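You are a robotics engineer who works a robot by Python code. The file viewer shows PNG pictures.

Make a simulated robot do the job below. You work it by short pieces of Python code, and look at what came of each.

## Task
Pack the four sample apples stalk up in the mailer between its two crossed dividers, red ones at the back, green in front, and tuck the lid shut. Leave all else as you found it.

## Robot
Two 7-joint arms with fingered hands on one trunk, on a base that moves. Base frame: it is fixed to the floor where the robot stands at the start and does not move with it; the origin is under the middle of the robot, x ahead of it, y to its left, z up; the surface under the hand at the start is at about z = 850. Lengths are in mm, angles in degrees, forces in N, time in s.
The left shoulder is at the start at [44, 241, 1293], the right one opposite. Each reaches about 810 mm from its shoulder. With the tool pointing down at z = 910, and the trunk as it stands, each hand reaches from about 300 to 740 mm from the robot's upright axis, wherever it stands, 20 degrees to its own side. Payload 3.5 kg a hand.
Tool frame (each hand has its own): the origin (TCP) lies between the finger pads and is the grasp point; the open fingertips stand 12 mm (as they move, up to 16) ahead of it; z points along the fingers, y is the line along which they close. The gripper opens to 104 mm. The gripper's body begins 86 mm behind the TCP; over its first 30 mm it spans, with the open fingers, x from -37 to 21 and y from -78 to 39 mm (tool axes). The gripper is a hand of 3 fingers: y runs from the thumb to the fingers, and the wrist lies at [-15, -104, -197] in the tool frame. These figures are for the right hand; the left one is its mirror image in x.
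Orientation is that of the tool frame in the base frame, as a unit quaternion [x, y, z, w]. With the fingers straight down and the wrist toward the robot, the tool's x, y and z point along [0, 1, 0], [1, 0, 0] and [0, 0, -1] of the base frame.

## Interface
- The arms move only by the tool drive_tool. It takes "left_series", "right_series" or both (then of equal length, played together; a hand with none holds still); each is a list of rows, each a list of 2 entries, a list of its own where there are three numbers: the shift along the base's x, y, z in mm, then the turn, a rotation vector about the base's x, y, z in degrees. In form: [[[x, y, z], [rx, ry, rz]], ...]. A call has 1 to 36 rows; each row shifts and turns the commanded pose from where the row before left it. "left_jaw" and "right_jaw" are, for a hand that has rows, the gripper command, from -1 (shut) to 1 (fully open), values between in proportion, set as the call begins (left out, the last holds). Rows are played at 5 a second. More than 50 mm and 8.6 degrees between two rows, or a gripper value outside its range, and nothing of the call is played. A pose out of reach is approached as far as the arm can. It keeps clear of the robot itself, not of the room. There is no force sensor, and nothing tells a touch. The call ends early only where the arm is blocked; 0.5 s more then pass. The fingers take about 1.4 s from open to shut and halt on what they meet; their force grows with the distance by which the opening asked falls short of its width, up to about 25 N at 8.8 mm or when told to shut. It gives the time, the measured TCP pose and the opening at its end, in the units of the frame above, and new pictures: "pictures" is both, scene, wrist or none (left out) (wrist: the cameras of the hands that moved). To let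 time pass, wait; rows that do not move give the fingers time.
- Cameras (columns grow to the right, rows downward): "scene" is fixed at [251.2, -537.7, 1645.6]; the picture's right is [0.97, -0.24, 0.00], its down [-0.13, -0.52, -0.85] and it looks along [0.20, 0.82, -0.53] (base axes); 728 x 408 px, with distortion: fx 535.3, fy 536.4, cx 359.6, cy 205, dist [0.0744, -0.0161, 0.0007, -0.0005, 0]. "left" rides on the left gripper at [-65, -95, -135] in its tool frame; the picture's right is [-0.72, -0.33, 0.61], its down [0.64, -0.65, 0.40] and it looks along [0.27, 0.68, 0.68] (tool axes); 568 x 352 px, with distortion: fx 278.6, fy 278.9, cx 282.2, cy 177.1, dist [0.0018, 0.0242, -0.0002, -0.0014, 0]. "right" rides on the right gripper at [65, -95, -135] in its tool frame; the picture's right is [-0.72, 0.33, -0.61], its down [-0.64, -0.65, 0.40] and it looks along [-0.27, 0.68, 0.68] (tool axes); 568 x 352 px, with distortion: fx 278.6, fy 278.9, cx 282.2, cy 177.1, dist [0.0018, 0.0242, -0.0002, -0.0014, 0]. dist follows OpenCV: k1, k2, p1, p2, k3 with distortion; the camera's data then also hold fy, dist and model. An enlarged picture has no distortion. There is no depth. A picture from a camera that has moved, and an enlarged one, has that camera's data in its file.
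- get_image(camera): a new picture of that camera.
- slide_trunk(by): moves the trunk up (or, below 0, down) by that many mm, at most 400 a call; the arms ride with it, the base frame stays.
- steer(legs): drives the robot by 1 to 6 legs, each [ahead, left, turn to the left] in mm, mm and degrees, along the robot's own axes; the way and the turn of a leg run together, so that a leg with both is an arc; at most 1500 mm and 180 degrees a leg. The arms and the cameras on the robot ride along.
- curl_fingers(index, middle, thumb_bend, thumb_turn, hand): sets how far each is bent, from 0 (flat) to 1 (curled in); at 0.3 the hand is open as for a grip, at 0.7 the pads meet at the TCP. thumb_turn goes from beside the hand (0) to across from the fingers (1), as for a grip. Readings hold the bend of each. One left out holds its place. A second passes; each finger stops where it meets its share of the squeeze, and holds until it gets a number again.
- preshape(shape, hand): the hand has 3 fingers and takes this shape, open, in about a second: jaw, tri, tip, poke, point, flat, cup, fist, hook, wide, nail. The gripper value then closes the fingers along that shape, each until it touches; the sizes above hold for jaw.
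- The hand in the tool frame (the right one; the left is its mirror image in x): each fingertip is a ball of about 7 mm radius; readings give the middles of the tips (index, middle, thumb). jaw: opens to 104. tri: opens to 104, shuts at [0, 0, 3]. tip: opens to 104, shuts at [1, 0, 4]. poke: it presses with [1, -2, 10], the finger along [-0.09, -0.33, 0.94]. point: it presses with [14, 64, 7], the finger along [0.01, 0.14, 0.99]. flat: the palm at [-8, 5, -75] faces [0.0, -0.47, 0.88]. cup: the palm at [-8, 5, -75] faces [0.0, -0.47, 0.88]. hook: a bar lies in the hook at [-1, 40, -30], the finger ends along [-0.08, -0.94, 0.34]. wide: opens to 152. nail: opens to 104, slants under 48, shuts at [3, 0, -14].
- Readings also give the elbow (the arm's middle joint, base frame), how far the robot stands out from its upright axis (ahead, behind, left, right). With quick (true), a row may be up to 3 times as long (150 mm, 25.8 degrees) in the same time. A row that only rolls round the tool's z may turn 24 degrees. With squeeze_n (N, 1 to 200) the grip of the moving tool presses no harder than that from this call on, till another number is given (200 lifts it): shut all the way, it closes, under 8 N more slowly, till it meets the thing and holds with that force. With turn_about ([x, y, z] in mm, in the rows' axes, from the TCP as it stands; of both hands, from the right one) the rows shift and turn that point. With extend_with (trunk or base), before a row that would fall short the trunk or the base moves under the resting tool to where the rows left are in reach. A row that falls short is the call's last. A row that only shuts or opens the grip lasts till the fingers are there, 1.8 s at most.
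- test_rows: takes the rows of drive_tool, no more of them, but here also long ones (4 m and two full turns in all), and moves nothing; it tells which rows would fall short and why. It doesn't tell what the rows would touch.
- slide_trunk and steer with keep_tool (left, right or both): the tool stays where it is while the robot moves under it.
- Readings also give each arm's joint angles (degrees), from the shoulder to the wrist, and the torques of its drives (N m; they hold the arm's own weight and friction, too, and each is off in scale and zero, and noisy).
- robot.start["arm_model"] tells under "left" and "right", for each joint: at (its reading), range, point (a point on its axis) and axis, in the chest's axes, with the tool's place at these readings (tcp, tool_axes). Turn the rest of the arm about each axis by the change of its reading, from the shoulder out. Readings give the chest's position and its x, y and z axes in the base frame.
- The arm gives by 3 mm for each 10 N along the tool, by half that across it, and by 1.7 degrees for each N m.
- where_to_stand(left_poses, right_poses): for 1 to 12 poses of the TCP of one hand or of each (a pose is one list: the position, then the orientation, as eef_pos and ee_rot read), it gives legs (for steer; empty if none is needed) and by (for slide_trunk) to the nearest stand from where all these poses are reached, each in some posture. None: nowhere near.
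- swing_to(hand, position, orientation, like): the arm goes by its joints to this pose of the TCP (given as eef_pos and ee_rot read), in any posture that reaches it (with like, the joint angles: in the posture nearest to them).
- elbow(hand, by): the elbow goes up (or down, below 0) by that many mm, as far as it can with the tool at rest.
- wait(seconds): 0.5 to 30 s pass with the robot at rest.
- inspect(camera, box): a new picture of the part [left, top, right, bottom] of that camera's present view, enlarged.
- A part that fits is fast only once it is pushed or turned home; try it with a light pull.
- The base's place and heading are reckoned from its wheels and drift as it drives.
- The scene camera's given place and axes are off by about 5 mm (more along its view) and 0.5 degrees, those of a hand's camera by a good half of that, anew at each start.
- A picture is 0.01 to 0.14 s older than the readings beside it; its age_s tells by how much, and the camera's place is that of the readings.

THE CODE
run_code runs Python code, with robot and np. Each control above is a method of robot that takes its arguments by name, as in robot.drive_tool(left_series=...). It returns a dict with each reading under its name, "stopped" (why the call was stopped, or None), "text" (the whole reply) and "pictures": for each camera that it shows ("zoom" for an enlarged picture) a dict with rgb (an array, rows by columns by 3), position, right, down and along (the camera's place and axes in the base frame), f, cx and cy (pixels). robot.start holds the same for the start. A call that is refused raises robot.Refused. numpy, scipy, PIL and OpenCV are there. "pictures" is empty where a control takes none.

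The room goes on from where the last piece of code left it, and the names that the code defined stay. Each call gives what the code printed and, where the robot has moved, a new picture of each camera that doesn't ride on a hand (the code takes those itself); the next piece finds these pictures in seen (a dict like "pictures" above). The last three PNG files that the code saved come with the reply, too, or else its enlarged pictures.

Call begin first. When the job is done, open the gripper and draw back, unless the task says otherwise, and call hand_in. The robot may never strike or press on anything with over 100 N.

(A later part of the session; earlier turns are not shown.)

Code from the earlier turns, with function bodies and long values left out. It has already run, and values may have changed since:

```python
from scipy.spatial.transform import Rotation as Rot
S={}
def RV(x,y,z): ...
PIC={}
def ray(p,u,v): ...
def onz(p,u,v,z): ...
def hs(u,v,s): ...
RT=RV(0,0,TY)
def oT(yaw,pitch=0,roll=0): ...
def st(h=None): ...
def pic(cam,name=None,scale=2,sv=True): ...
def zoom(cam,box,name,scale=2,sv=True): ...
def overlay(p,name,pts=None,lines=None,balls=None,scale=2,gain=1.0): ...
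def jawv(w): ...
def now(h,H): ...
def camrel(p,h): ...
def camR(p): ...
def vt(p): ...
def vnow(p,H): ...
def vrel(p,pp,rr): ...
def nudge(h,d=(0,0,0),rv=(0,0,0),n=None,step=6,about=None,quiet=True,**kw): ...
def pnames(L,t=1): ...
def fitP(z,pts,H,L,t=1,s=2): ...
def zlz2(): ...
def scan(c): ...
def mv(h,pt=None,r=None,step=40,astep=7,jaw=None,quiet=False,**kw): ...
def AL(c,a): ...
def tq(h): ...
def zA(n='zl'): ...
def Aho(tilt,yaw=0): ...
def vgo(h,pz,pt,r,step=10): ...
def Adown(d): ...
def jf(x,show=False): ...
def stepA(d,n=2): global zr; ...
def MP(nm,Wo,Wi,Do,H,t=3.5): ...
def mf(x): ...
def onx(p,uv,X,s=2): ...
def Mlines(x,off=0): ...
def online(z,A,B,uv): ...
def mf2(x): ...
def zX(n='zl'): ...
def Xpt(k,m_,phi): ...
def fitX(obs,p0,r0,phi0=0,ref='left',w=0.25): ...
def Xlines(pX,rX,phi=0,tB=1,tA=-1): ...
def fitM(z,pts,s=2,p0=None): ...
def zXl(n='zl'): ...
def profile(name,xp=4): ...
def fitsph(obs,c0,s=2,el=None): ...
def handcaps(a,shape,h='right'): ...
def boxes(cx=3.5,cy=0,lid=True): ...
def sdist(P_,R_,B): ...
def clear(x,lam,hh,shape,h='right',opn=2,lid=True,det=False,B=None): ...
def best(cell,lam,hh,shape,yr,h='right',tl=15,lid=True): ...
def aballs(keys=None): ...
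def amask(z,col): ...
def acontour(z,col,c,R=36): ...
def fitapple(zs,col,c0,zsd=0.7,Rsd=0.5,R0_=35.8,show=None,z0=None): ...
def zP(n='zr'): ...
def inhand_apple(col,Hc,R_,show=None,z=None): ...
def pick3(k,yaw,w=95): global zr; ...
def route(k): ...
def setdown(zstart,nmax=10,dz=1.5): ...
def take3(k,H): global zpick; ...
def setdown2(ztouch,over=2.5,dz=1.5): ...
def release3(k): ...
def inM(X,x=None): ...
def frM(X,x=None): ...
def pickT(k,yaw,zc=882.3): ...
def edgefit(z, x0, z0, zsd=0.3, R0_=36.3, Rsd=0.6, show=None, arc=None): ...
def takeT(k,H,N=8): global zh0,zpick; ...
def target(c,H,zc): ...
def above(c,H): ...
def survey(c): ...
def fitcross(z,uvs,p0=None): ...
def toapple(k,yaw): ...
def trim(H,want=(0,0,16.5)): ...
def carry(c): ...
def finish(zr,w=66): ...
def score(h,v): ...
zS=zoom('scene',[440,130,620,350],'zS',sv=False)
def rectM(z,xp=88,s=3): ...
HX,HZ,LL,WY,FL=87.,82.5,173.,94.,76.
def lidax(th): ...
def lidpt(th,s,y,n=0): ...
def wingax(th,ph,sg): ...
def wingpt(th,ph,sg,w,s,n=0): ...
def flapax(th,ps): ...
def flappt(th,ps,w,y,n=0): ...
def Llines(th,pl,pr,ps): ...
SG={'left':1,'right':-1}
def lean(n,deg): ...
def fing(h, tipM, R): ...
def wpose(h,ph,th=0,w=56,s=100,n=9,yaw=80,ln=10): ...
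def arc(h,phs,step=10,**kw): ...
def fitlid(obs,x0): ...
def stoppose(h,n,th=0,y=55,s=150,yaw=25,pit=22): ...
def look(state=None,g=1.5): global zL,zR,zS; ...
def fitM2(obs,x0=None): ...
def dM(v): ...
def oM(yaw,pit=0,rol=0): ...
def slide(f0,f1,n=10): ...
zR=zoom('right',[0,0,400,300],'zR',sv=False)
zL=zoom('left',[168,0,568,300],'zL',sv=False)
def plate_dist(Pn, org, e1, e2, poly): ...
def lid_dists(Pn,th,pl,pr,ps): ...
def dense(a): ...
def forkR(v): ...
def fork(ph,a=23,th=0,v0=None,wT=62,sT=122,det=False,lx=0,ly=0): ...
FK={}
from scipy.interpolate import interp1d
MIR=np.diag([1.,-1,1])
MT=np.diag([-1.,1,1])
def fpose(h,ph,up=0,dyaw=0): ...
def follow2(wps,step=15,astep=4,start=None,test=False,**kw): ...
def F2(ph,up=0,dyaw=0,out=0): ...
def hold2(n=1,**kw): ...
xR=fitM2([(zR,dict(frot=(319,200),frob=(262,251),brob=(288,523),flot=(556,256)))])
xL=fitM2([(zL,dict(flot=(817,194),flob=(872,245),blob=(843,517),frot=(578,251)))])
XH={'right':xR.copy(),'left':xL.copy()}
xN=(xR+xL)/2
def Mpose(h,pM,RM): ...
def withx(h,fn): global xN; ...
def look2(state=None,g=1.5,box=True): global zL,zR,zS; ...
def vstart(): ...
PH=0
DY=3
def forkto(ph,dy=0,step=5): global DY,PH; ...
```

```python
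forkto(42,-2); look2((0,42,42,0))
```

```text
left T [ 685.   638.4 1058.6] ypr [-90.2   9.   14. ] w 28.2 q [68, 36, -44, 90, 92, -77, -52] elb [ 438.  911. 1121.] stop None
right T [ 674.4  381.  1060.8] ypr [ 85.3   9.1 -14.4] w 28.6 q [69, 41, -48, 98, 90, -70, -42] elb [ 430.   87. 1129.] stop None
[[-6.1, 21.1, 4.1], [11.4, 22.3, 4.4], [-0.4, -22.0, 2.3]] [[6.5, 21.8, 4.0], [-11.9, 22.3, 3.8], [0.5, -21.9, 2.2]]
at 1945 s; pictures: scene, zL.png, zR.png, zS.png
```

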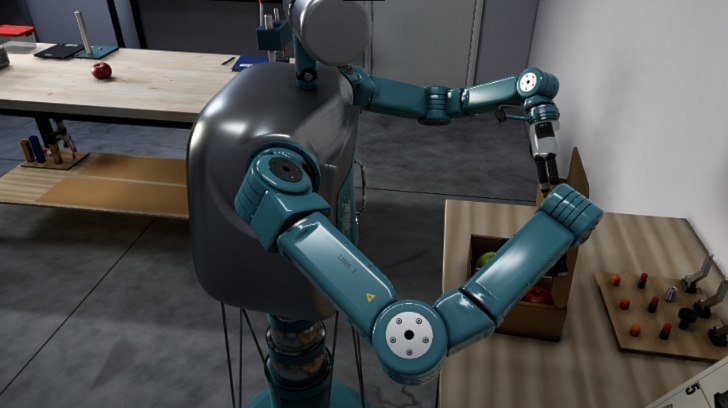

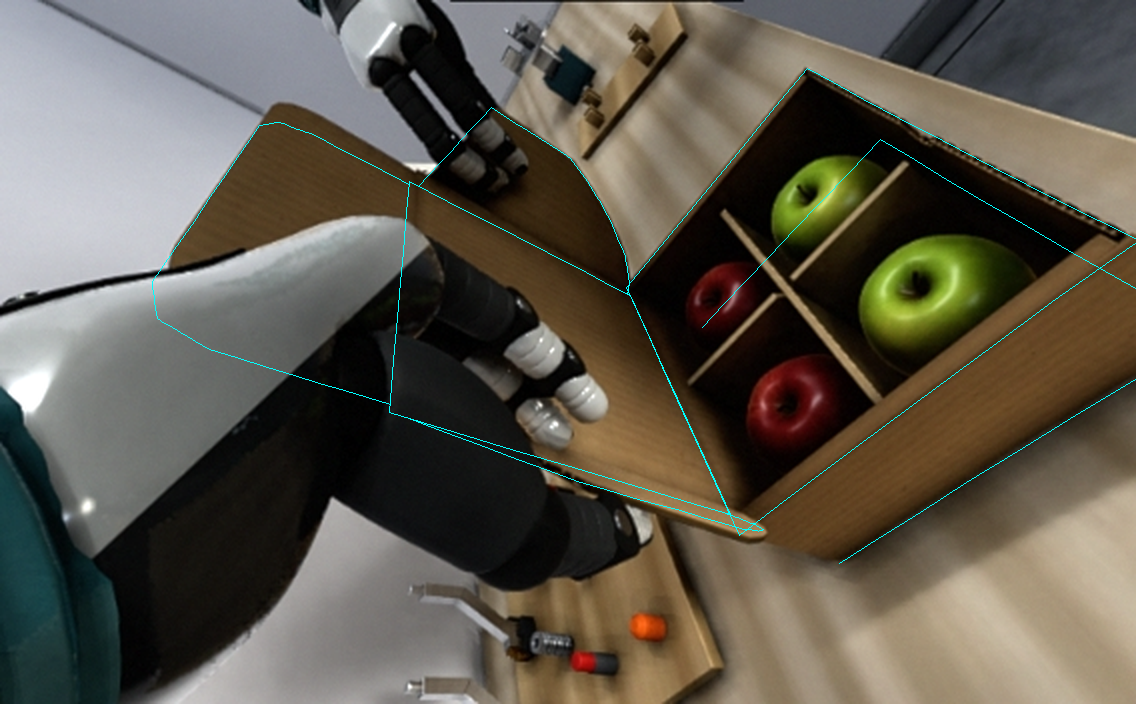

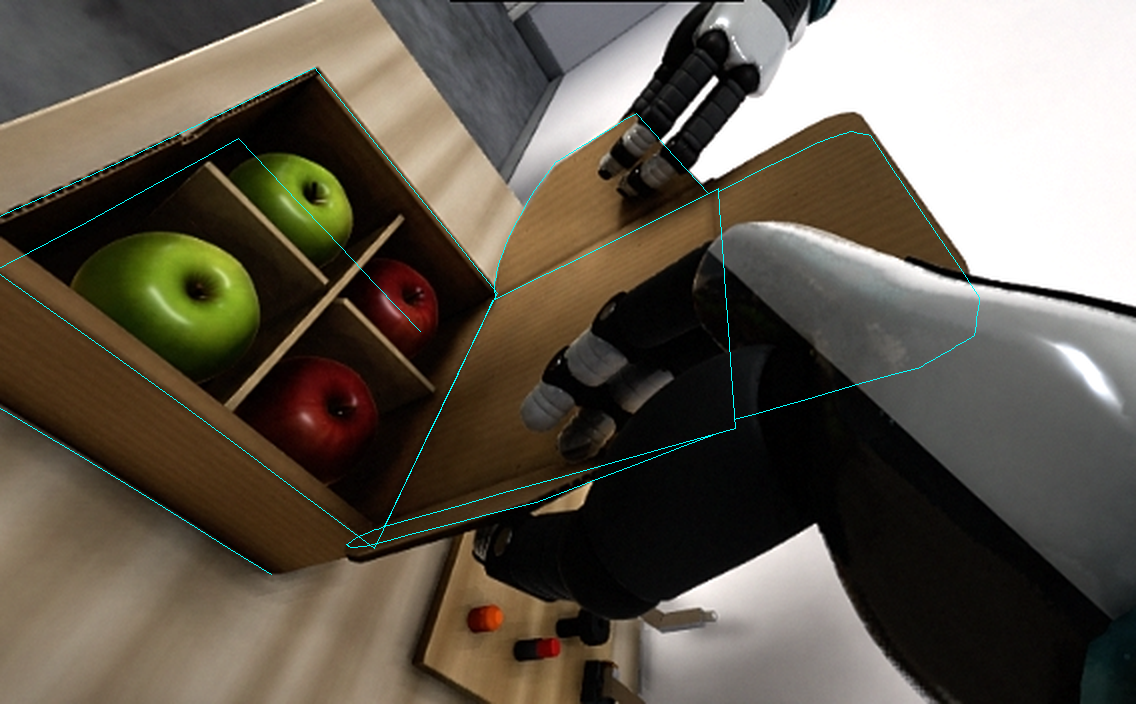

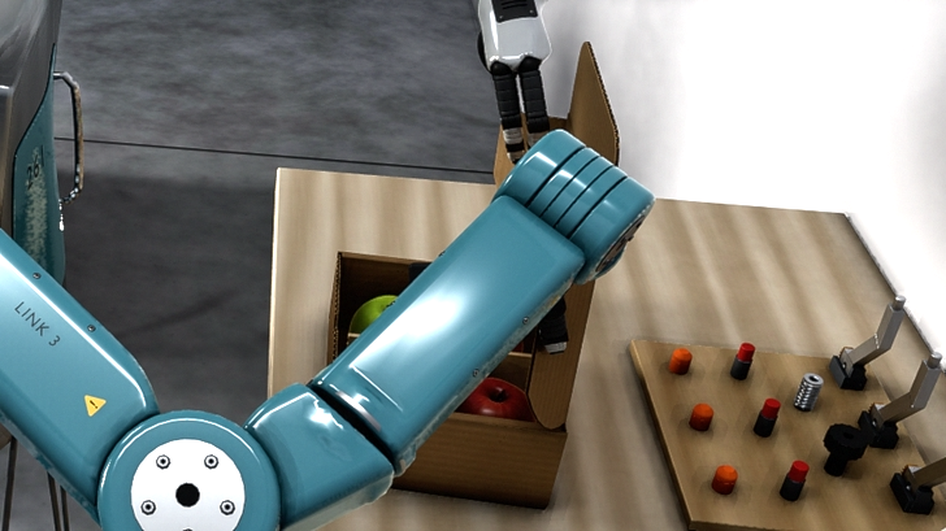

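```python
forkto(70,-2); forkto(90,-2); look2((0,90,90,0))
```

```text
left T [ 673.   620.7 1061.4] ypr [-63.6  17.4  10.7] w 28.1 q [60, 43, -43, 110, 72, -61, -14] elb [ 405.  935. 1102.] stop None
right T [ 664.   399.8 1062.9] ypr [ 58.8  17.3 -11.1] w 27.3 q [62, 44, -47, 116, 63, -60, -1] elb [ 410.   73. 1110.] stop None
[[-6.1, 21.1, 4.1], [11.6, 21.1, 4.0], [-0.1, -23.1, 3.0]] [[6.5, 21.8, 4.0], [-11.9, 22.3, 3.8], [0.5, -21.9, 2.2]]
left T [ 669.9  603.1 1061.8] ypr [-44.6  23.1   3.8] w 28.2 q [54, 40, -41, 119, 51, -61, 14] elb [ 397.  926. 1077.] stop None
right T [ 661.9  416.8 1064. ] ypr [39.6 23.6 -4.3] w 28.2 q [56, 40, -46, 124, 41, -64, 26] elb [ 403.   84. 1083.] stop None
[[-6.1, 21.1, 4.1], [11.6, 21.1, 4.0], [0.1, -21.3, 2.9]] [[6.5, 21.8, 4.0], [-11.9, 22.3, 3.8], [0.3, -23.2, 3.0]]
at 1950 s; pictures: scene, zL.png, zR.png, zS.png
```

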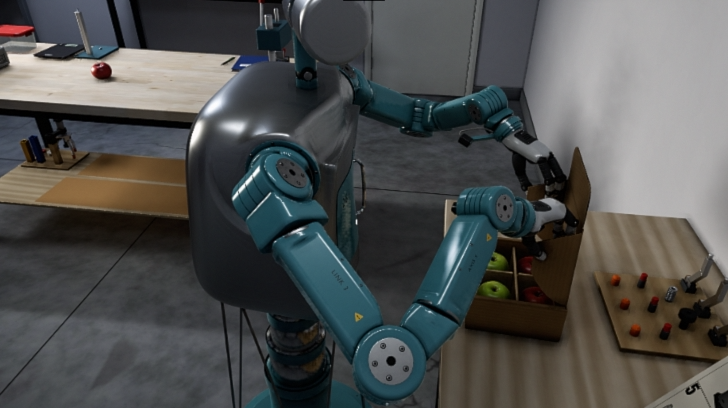

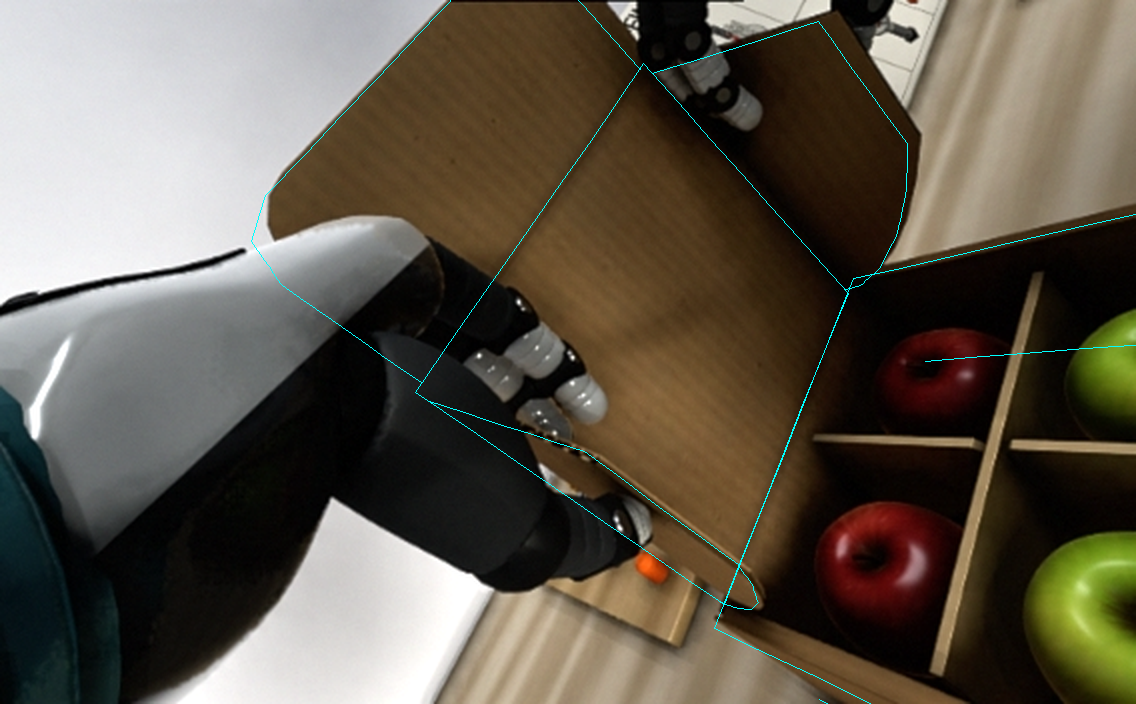

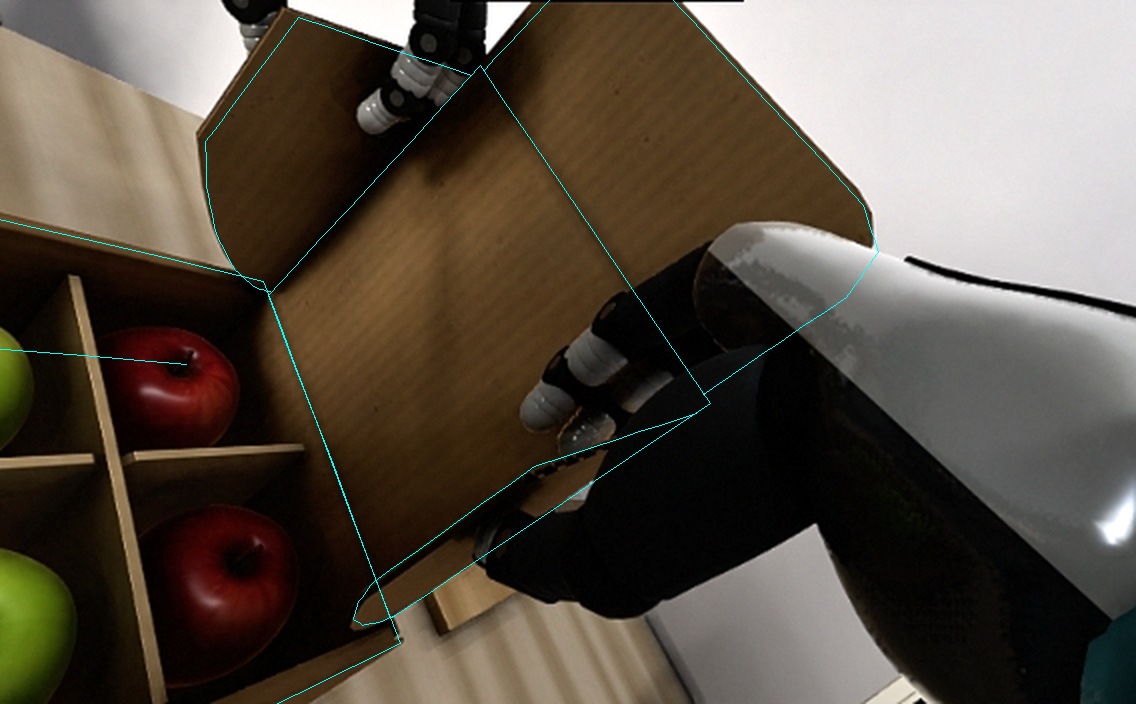

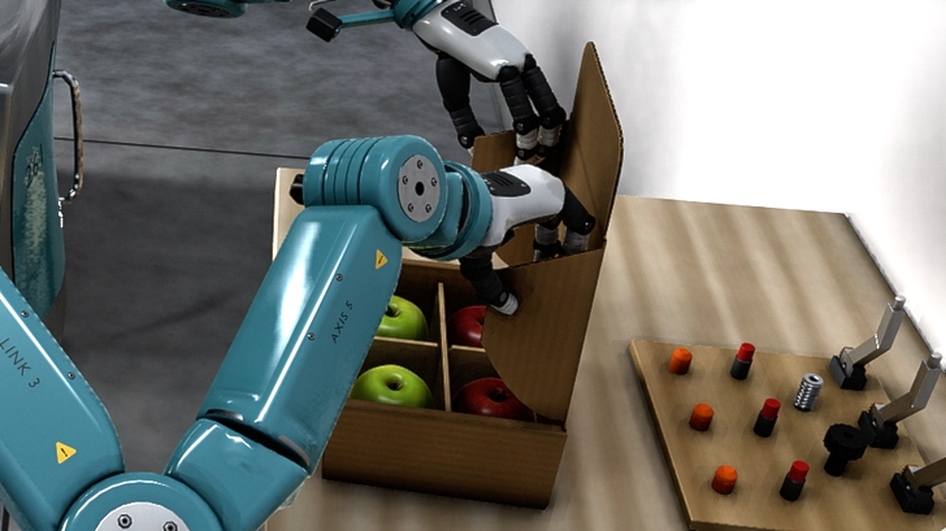

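```python
forkto(120,-2); look2((0,120,120,0))
for h in SG: print(h,'cam',inM(PIC['zL' if h=='left' else 'zR']['position']).round())
```

```text
left T [ 674.   579.2 1064.4] ypr [-17.3  30.9  -0.7] w 29.0 q [46, 27, -43, 127, 10, -77, 42] elb [ 397.  865. 1025.] stop None
right T [ 669.5  439.7 1064.6] ypr [12.2 31.1  0.8] w 27.8 q [50, 26, -50, 128, 4, -84, 50] elb [ 415.  155. 1036.] stop None
[[-6.1, 21.1, 4.1], [10.6, 22.4, 3.9], [0.1, -22.1, 2.5]] [[6.5, 21.8, 4.0], [-11.9, 22.3, 3.8], [1.2, -23.2, 2.6]]
left cam [-115.   47.  278.]
right cam [-109.  -47.  277.]
at 1953 s; pictures: scene, zL.png, zR.png, zS.png
```

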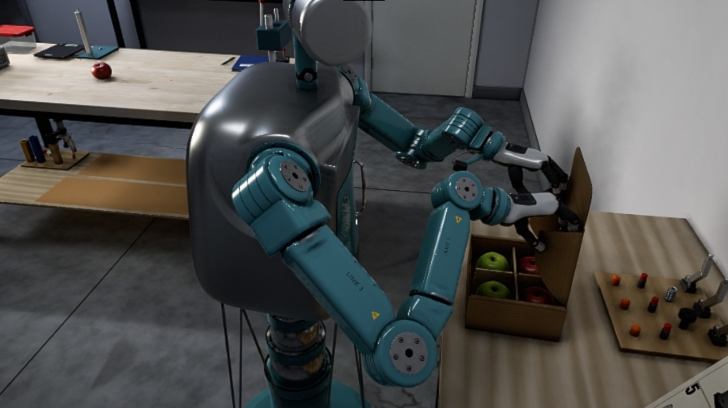

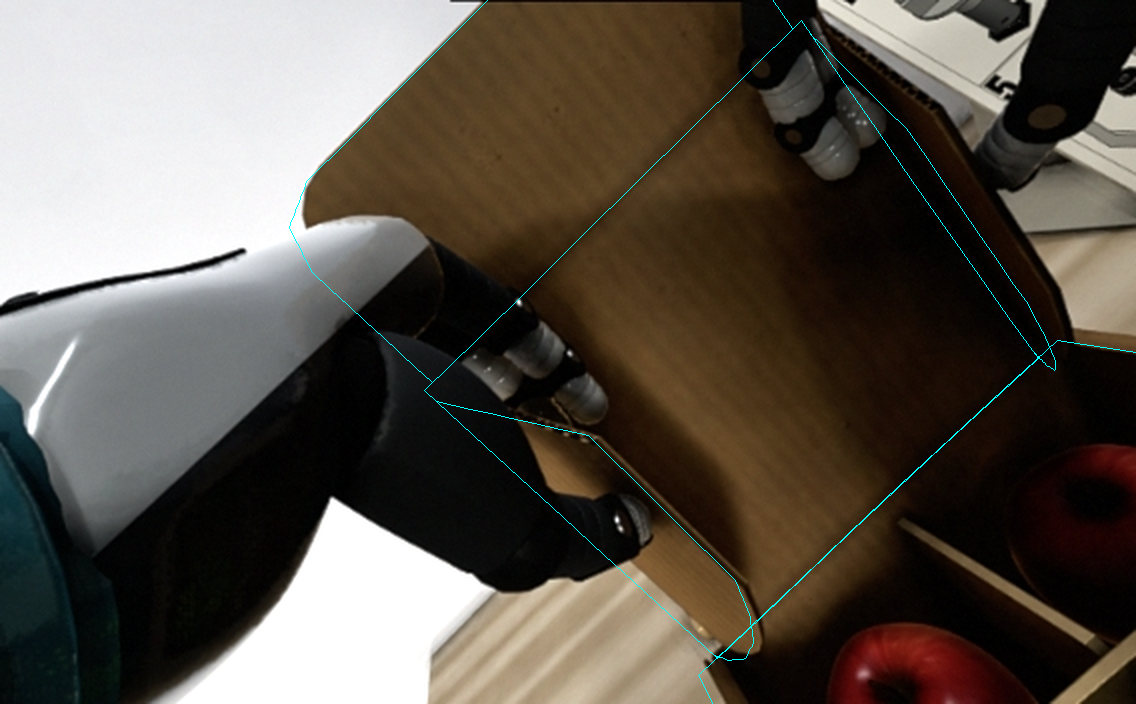

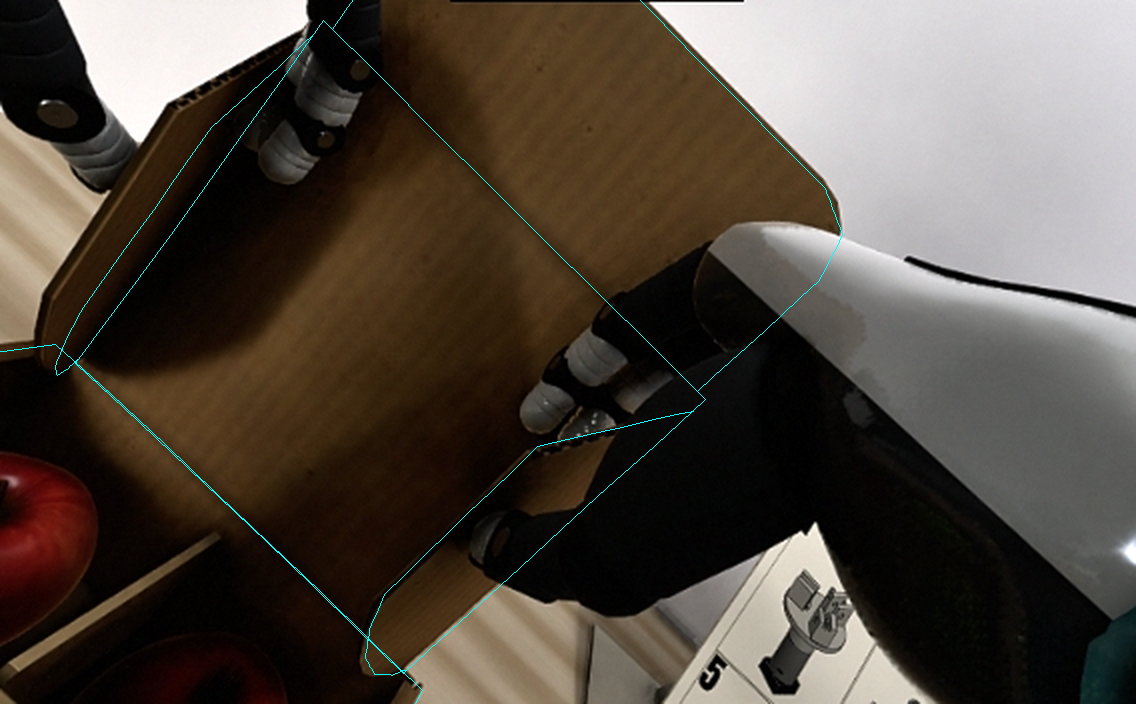

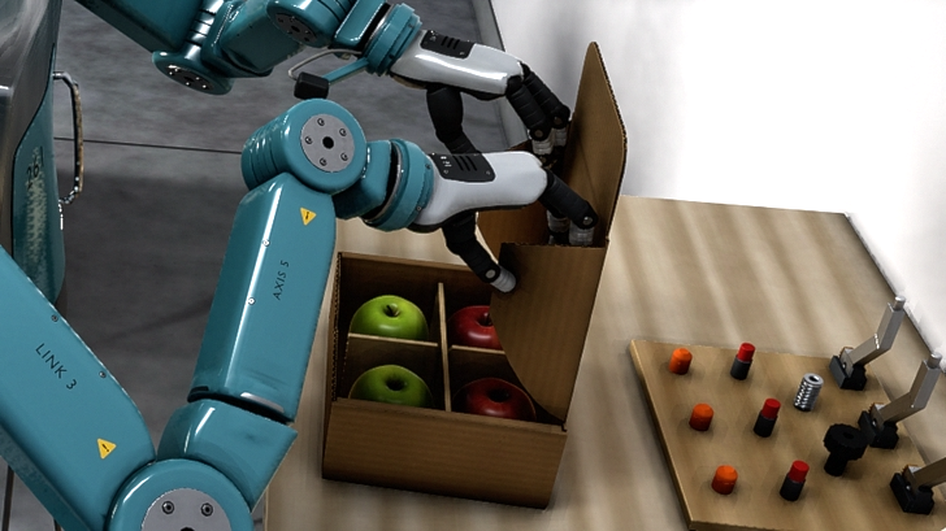

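```python
hold2(5); forkto(100,16); hold2(2); look2((0,100,100,0))
```

```text
left T [ 668.9  596.7 1062.8] ypr [-54.9  24.8   8.8] w 28.5 q [56, 43, -45, 117, 58, -53, 3] elb [ 396.  936. 1093.] stop None
right T [ 663.   425.6 1064. ] ypr [50.  25.  -9.2] w 29.3 q [58, 43, -49, 122, 47, -56, 16] elb [ 403.   75. 1096.] stop None
[[-6.1, 21.1, 4.1], [11.5, 20.6, 3.1], [0.7, -21.9, 3.5]] [[6.5, 21.8, 4.0], [-11.9, 22.3, 3.8], [-0.4, -21.7, 3.0]]
at 1959 s; pictures: scene, zL.png, zR.png, zS.png
```

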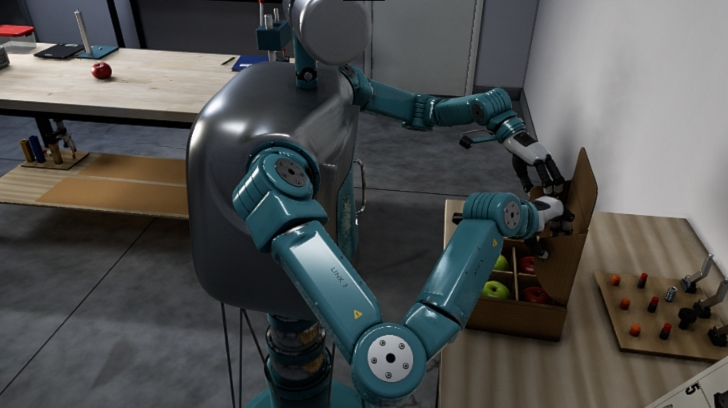

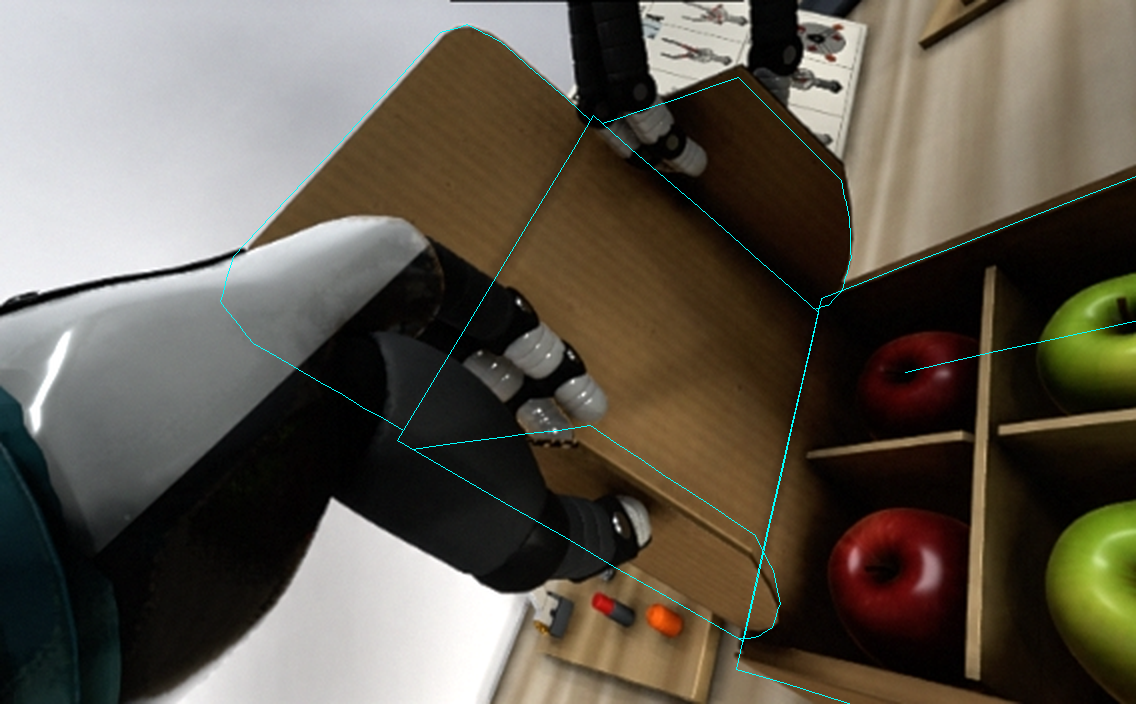

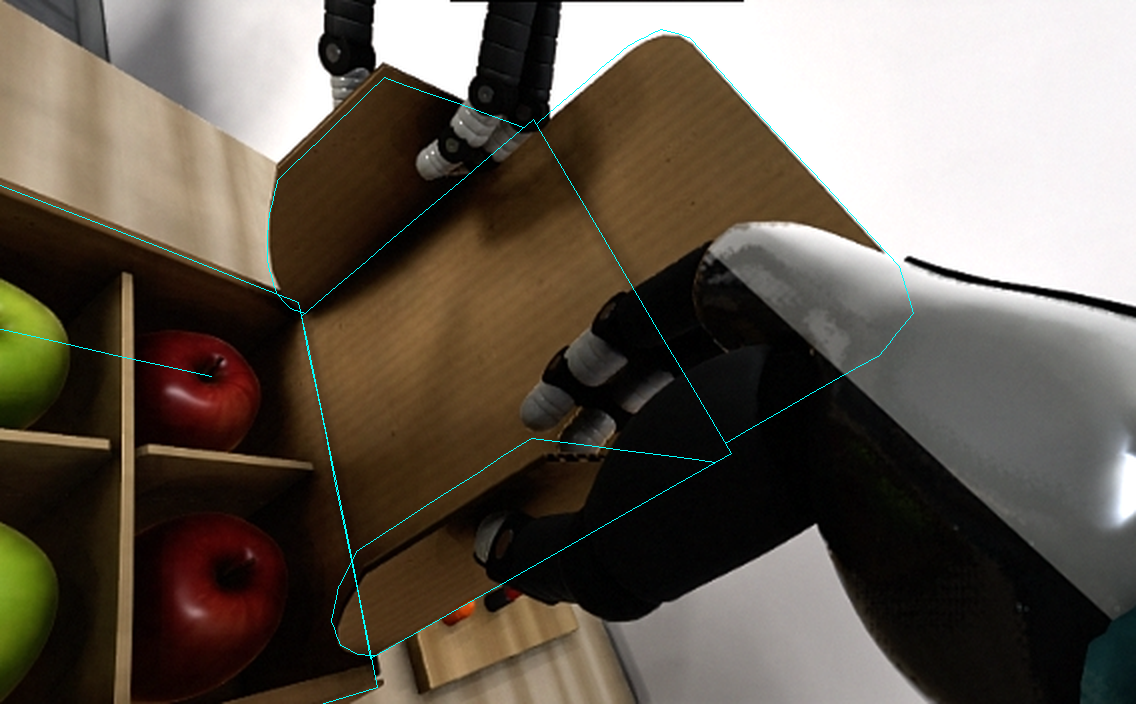

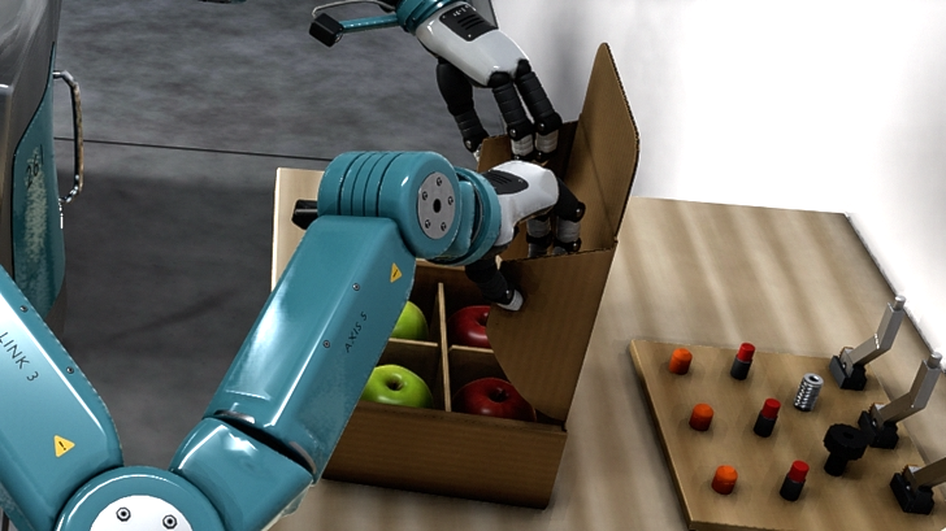

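```python
forkto(80,18); hold2(2); look2((0,80,80,0))
```

```text
left T [ 669.4  612.5 1062.4] ypr [-74.7  16.8  14.4] w 28.4 q [64, 43, -48, 106, 82, -59, -28] elb [ 410.  939. 1115.] stop None
right T [ 662.   409.3 1062.3] ypr [ 69.6  17.  -14.5] w 29.1 q [67, 46, -54, 113, 73, -54, -14] elb [ 411.   65. 1131.] stop None
[[-6.1, 21.1, 4.1], [11.5, 20.6, 3.1], [0.7, -21.9, 3.5]] [[6.5, 21.8, 4.0], [-11.9, 22.3, 3.8], [0.1, -23.7, 2.9]]
at 1962 s; pictures: scene, zL.png, zR.png, zS.png
```

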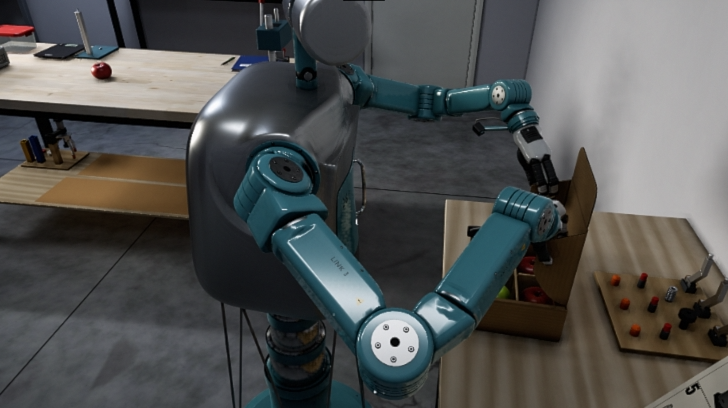

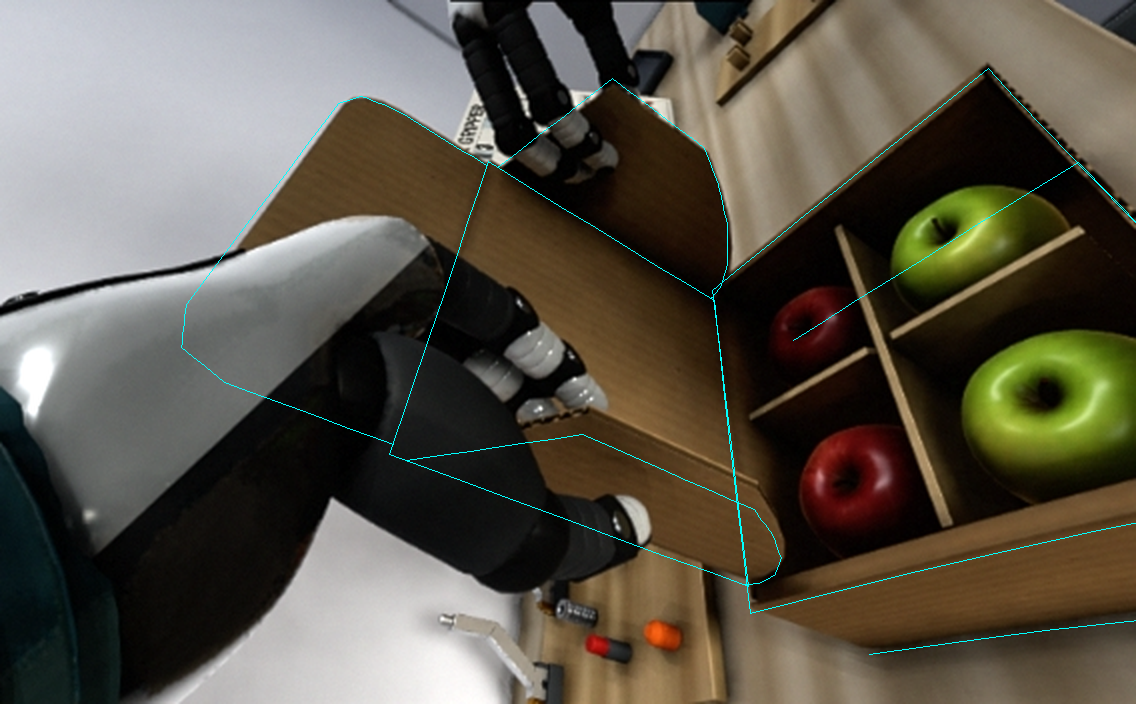

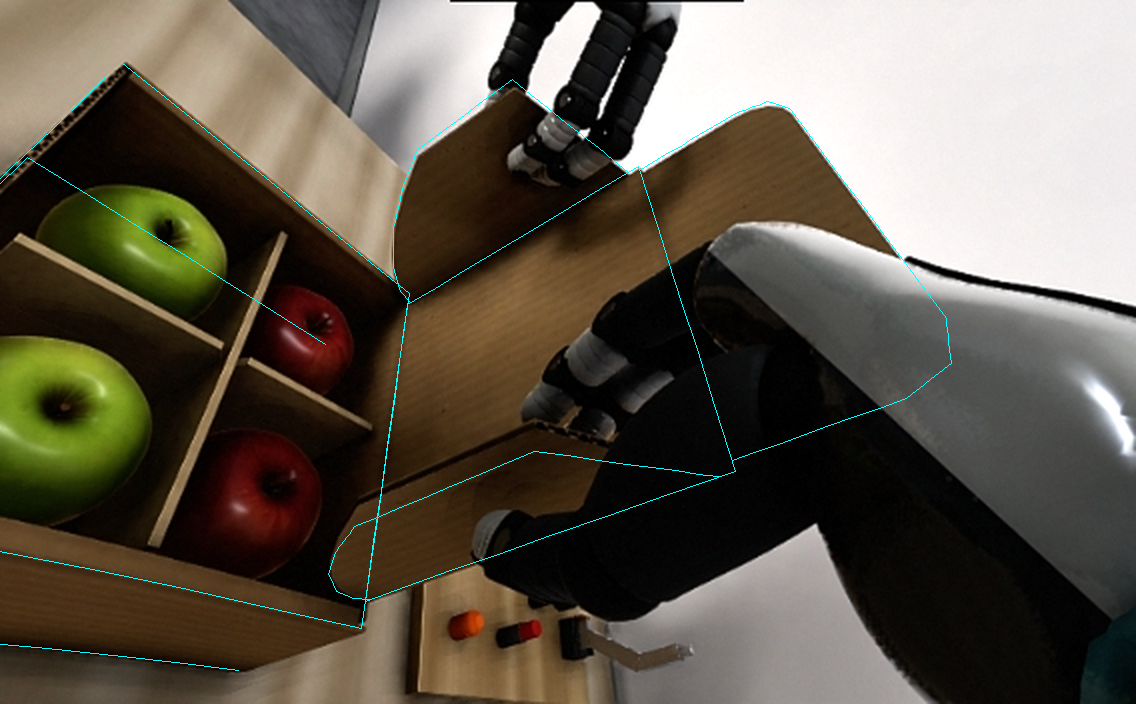

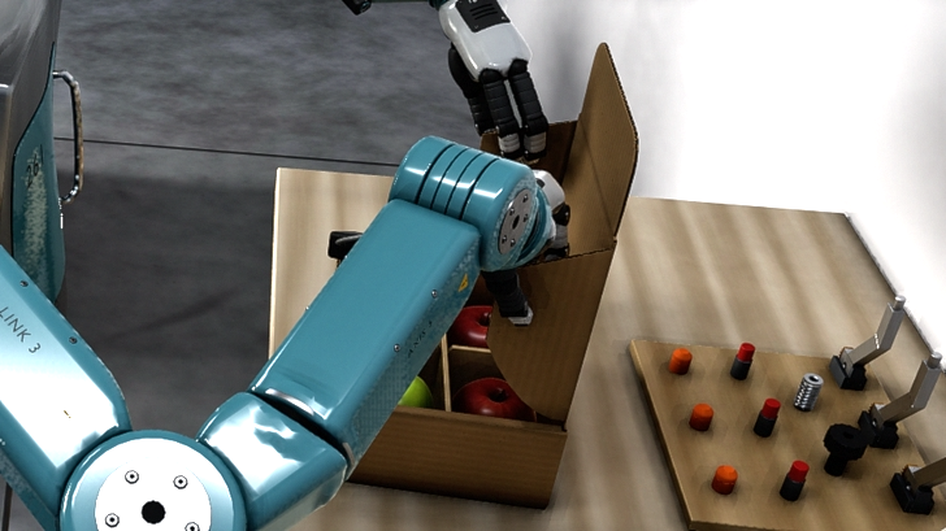

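```python
forkto(86,18)
a=F2(PH,0,DY); b=F2(PH,50,DY)
b={h:(b[h][0]+dM([-6,0,0]),b[h][1]) for h in SG}
follow2([b],step=8,start=a)
c={h:(frM([-55,SG[h]*200,290]),oT(-SG[h]*52+xN[3],12)) for h in SG}
follow2([c],step=25,astep=5); hold2(2); st()
zR=zoom('right',[0,0,400,300],'zR',sv=False); zL=zoom('left',[168,0,568,300],'zL',sv=False); overlay(zR,'zR',gain=1.5); overlay(zL,'zL',gain=1.5)
```

```text
left T [ 669.7  607.9 1062.9] ypr [-69.7  18.9  13.1] w 28.4 q [63, 44, -49, 110, 76, -55, -19] elb [ 406.  941. 1116.] stop None
right T [ 662.1  414.1 1063.2] ypr [ 64.7  19.  -13.2] w 29.1 q [66, 46, -53, 115, 67, -54, -5] elb [ 411.   64. 1122.] stop None
[[-6.1, 21.1, 4.1], [11.5, 20.6, 3.1], [0.7, -21.9, 3.5]] [[6.5, 21.8, 4.0], [-11.9, 22.3, 3.8], [0.1, -23.7, 2.9]]
left T [ 580.1  712.5 1144.3] ypr [-54.   12.4   0.2] w 28.4 q [67, 66, -36, 122, 96, -70, -2] elb [ 337. 1016. 1177.] stop None
right T [ 563.6  312.8 1144.7] ypr [49.8 11.8 -0.1] w 29.1 q [71, 67, -40, 130, 91, -68, 10] elb [ 336.   -9. 1189.] stop None
at 1967 s; pictures: scene, zR.png, zL.png
```

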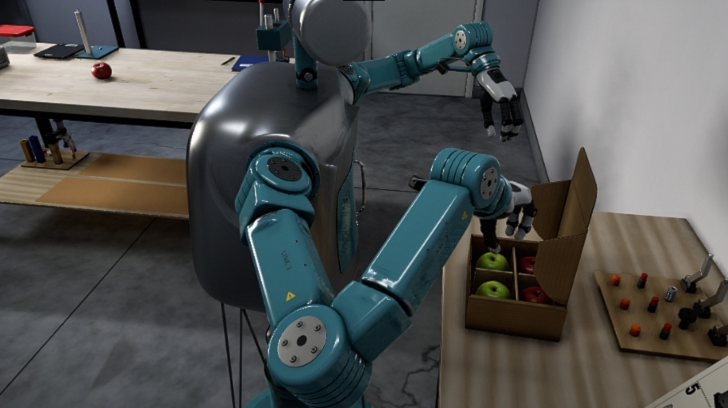

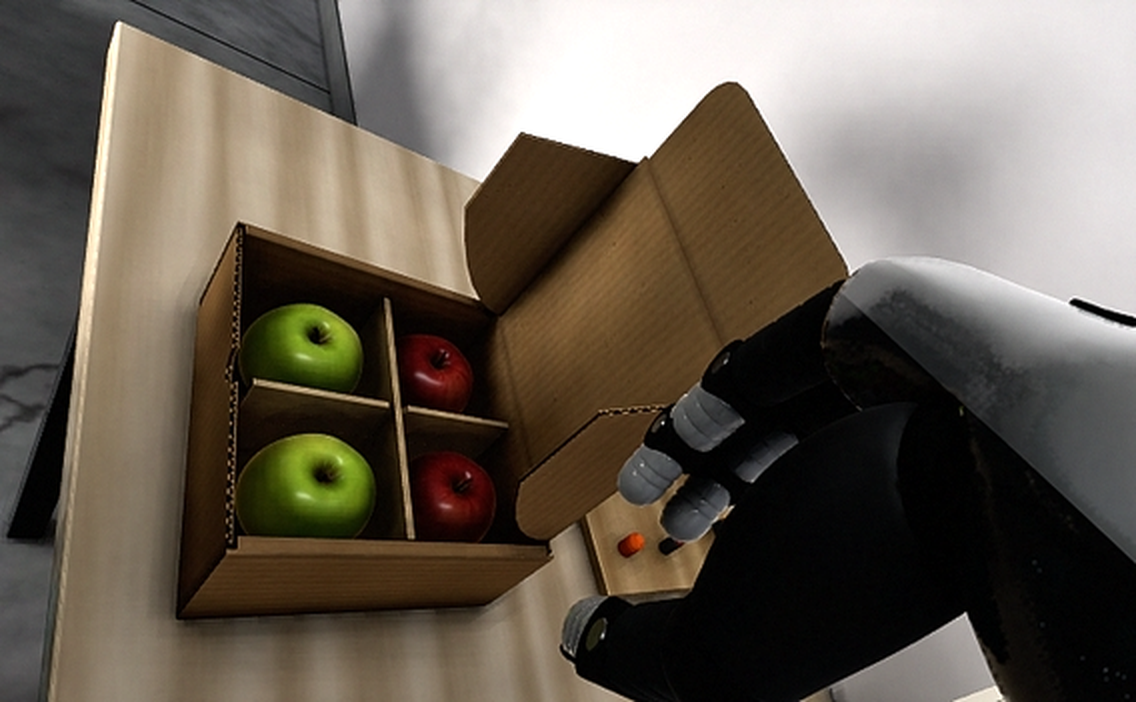

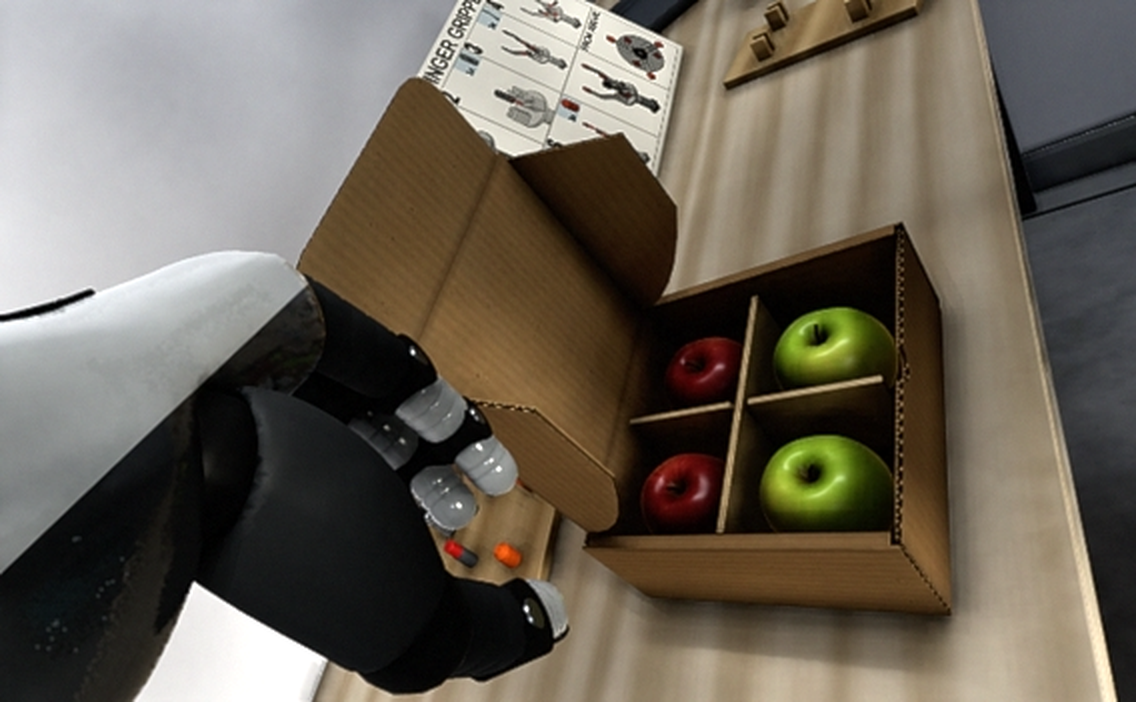

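```python
xR=fitM2([(zR,dict(flot=(239,222),flob=(199,306),frot=(227,549),frob=(177,619),brob=(486,604),brot=(552,556)))])
xL=fitM2([(zL,dict(frot=(902,222),frob=(941,306),flot=(900,545),flob=(950,613),blob=(652,597),blot=(583,548)))])
XH={'right':xR,'left':xL}; xN=(xR+xL)/2
def triM(a,uva,b,uvb):
    A=np.zeros((3,3)); B=np.zeros(3); rr=[]
    for z,uv in ((a,uva),(b,uvb)):
        x=XH.get(z['cam'],xN); o,w=ray(z,*hs(*uv,2)); o=inM(o,x); w=RV(0,0,-x[3]).apply(w/np.linalg.norm(w)); M_=np.eye(3)-np.outer(w,w); A+=M_; B+=M_@o; rr.append((M_,o))
    X=np.linalg.solve(A,B); return X.round(1),round(float(sum(np.linalg.norm(M_@(X-o)) for M_,o in rr)),1)
for k,(a,b) in {'Ltip':((522,133),(535,409)),'Llow':((465,207),(612,475)),'Rtip':((599,412),(622,133)),'Rlow':((521,481),(677,207)),'Al':((387,298),(721,532)),'Ar':((411,539),(755,297)),'Bf':((255,381),(882,378)),'Bb':((507,425),(631,421))}.items(): print(k,triM(zR,a,zL,b))
for h,z in (('right',zR),('left',zL)): overlay(z,'o'+h,lines=withx(h,lambda:Llines(0,88,88,0)+Mlines(XH[h])[:2]),gain=1.5)
```

```text
mailer [627.4 508.7 855.5  -2.6] rms 0.51 shift from home [10.1  0.9  1.9 -2.3]
mailer [624.5 509.8 854.9  -2.5] rms 0.51 shift from home [ 7.2  2.   1.2 -2.2]
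Ltip (array([ 17.6, 101.6, 223.6]), 0.1)
Llow (array([ 16.8, 101.3, 159.4]), 1.3)
Rtip (array([ 16.8, -98.8, 223.2]), 0.3)
Rlow (array([ 16.8, -99.6, 158.4]), 0.5)
Al (array([ 4. , 90.8, 70.6]), 0.4)
Ar (array([  3.6, -90.4,  69.2]), 0.2)
Bf (array([-76.3,  -0.6,  70.3]), 0.8)
Bb (array([84.4,  0.8, 70.2]), 0.4)
at 1967 s; pictures: oright.png, oleft.png
```

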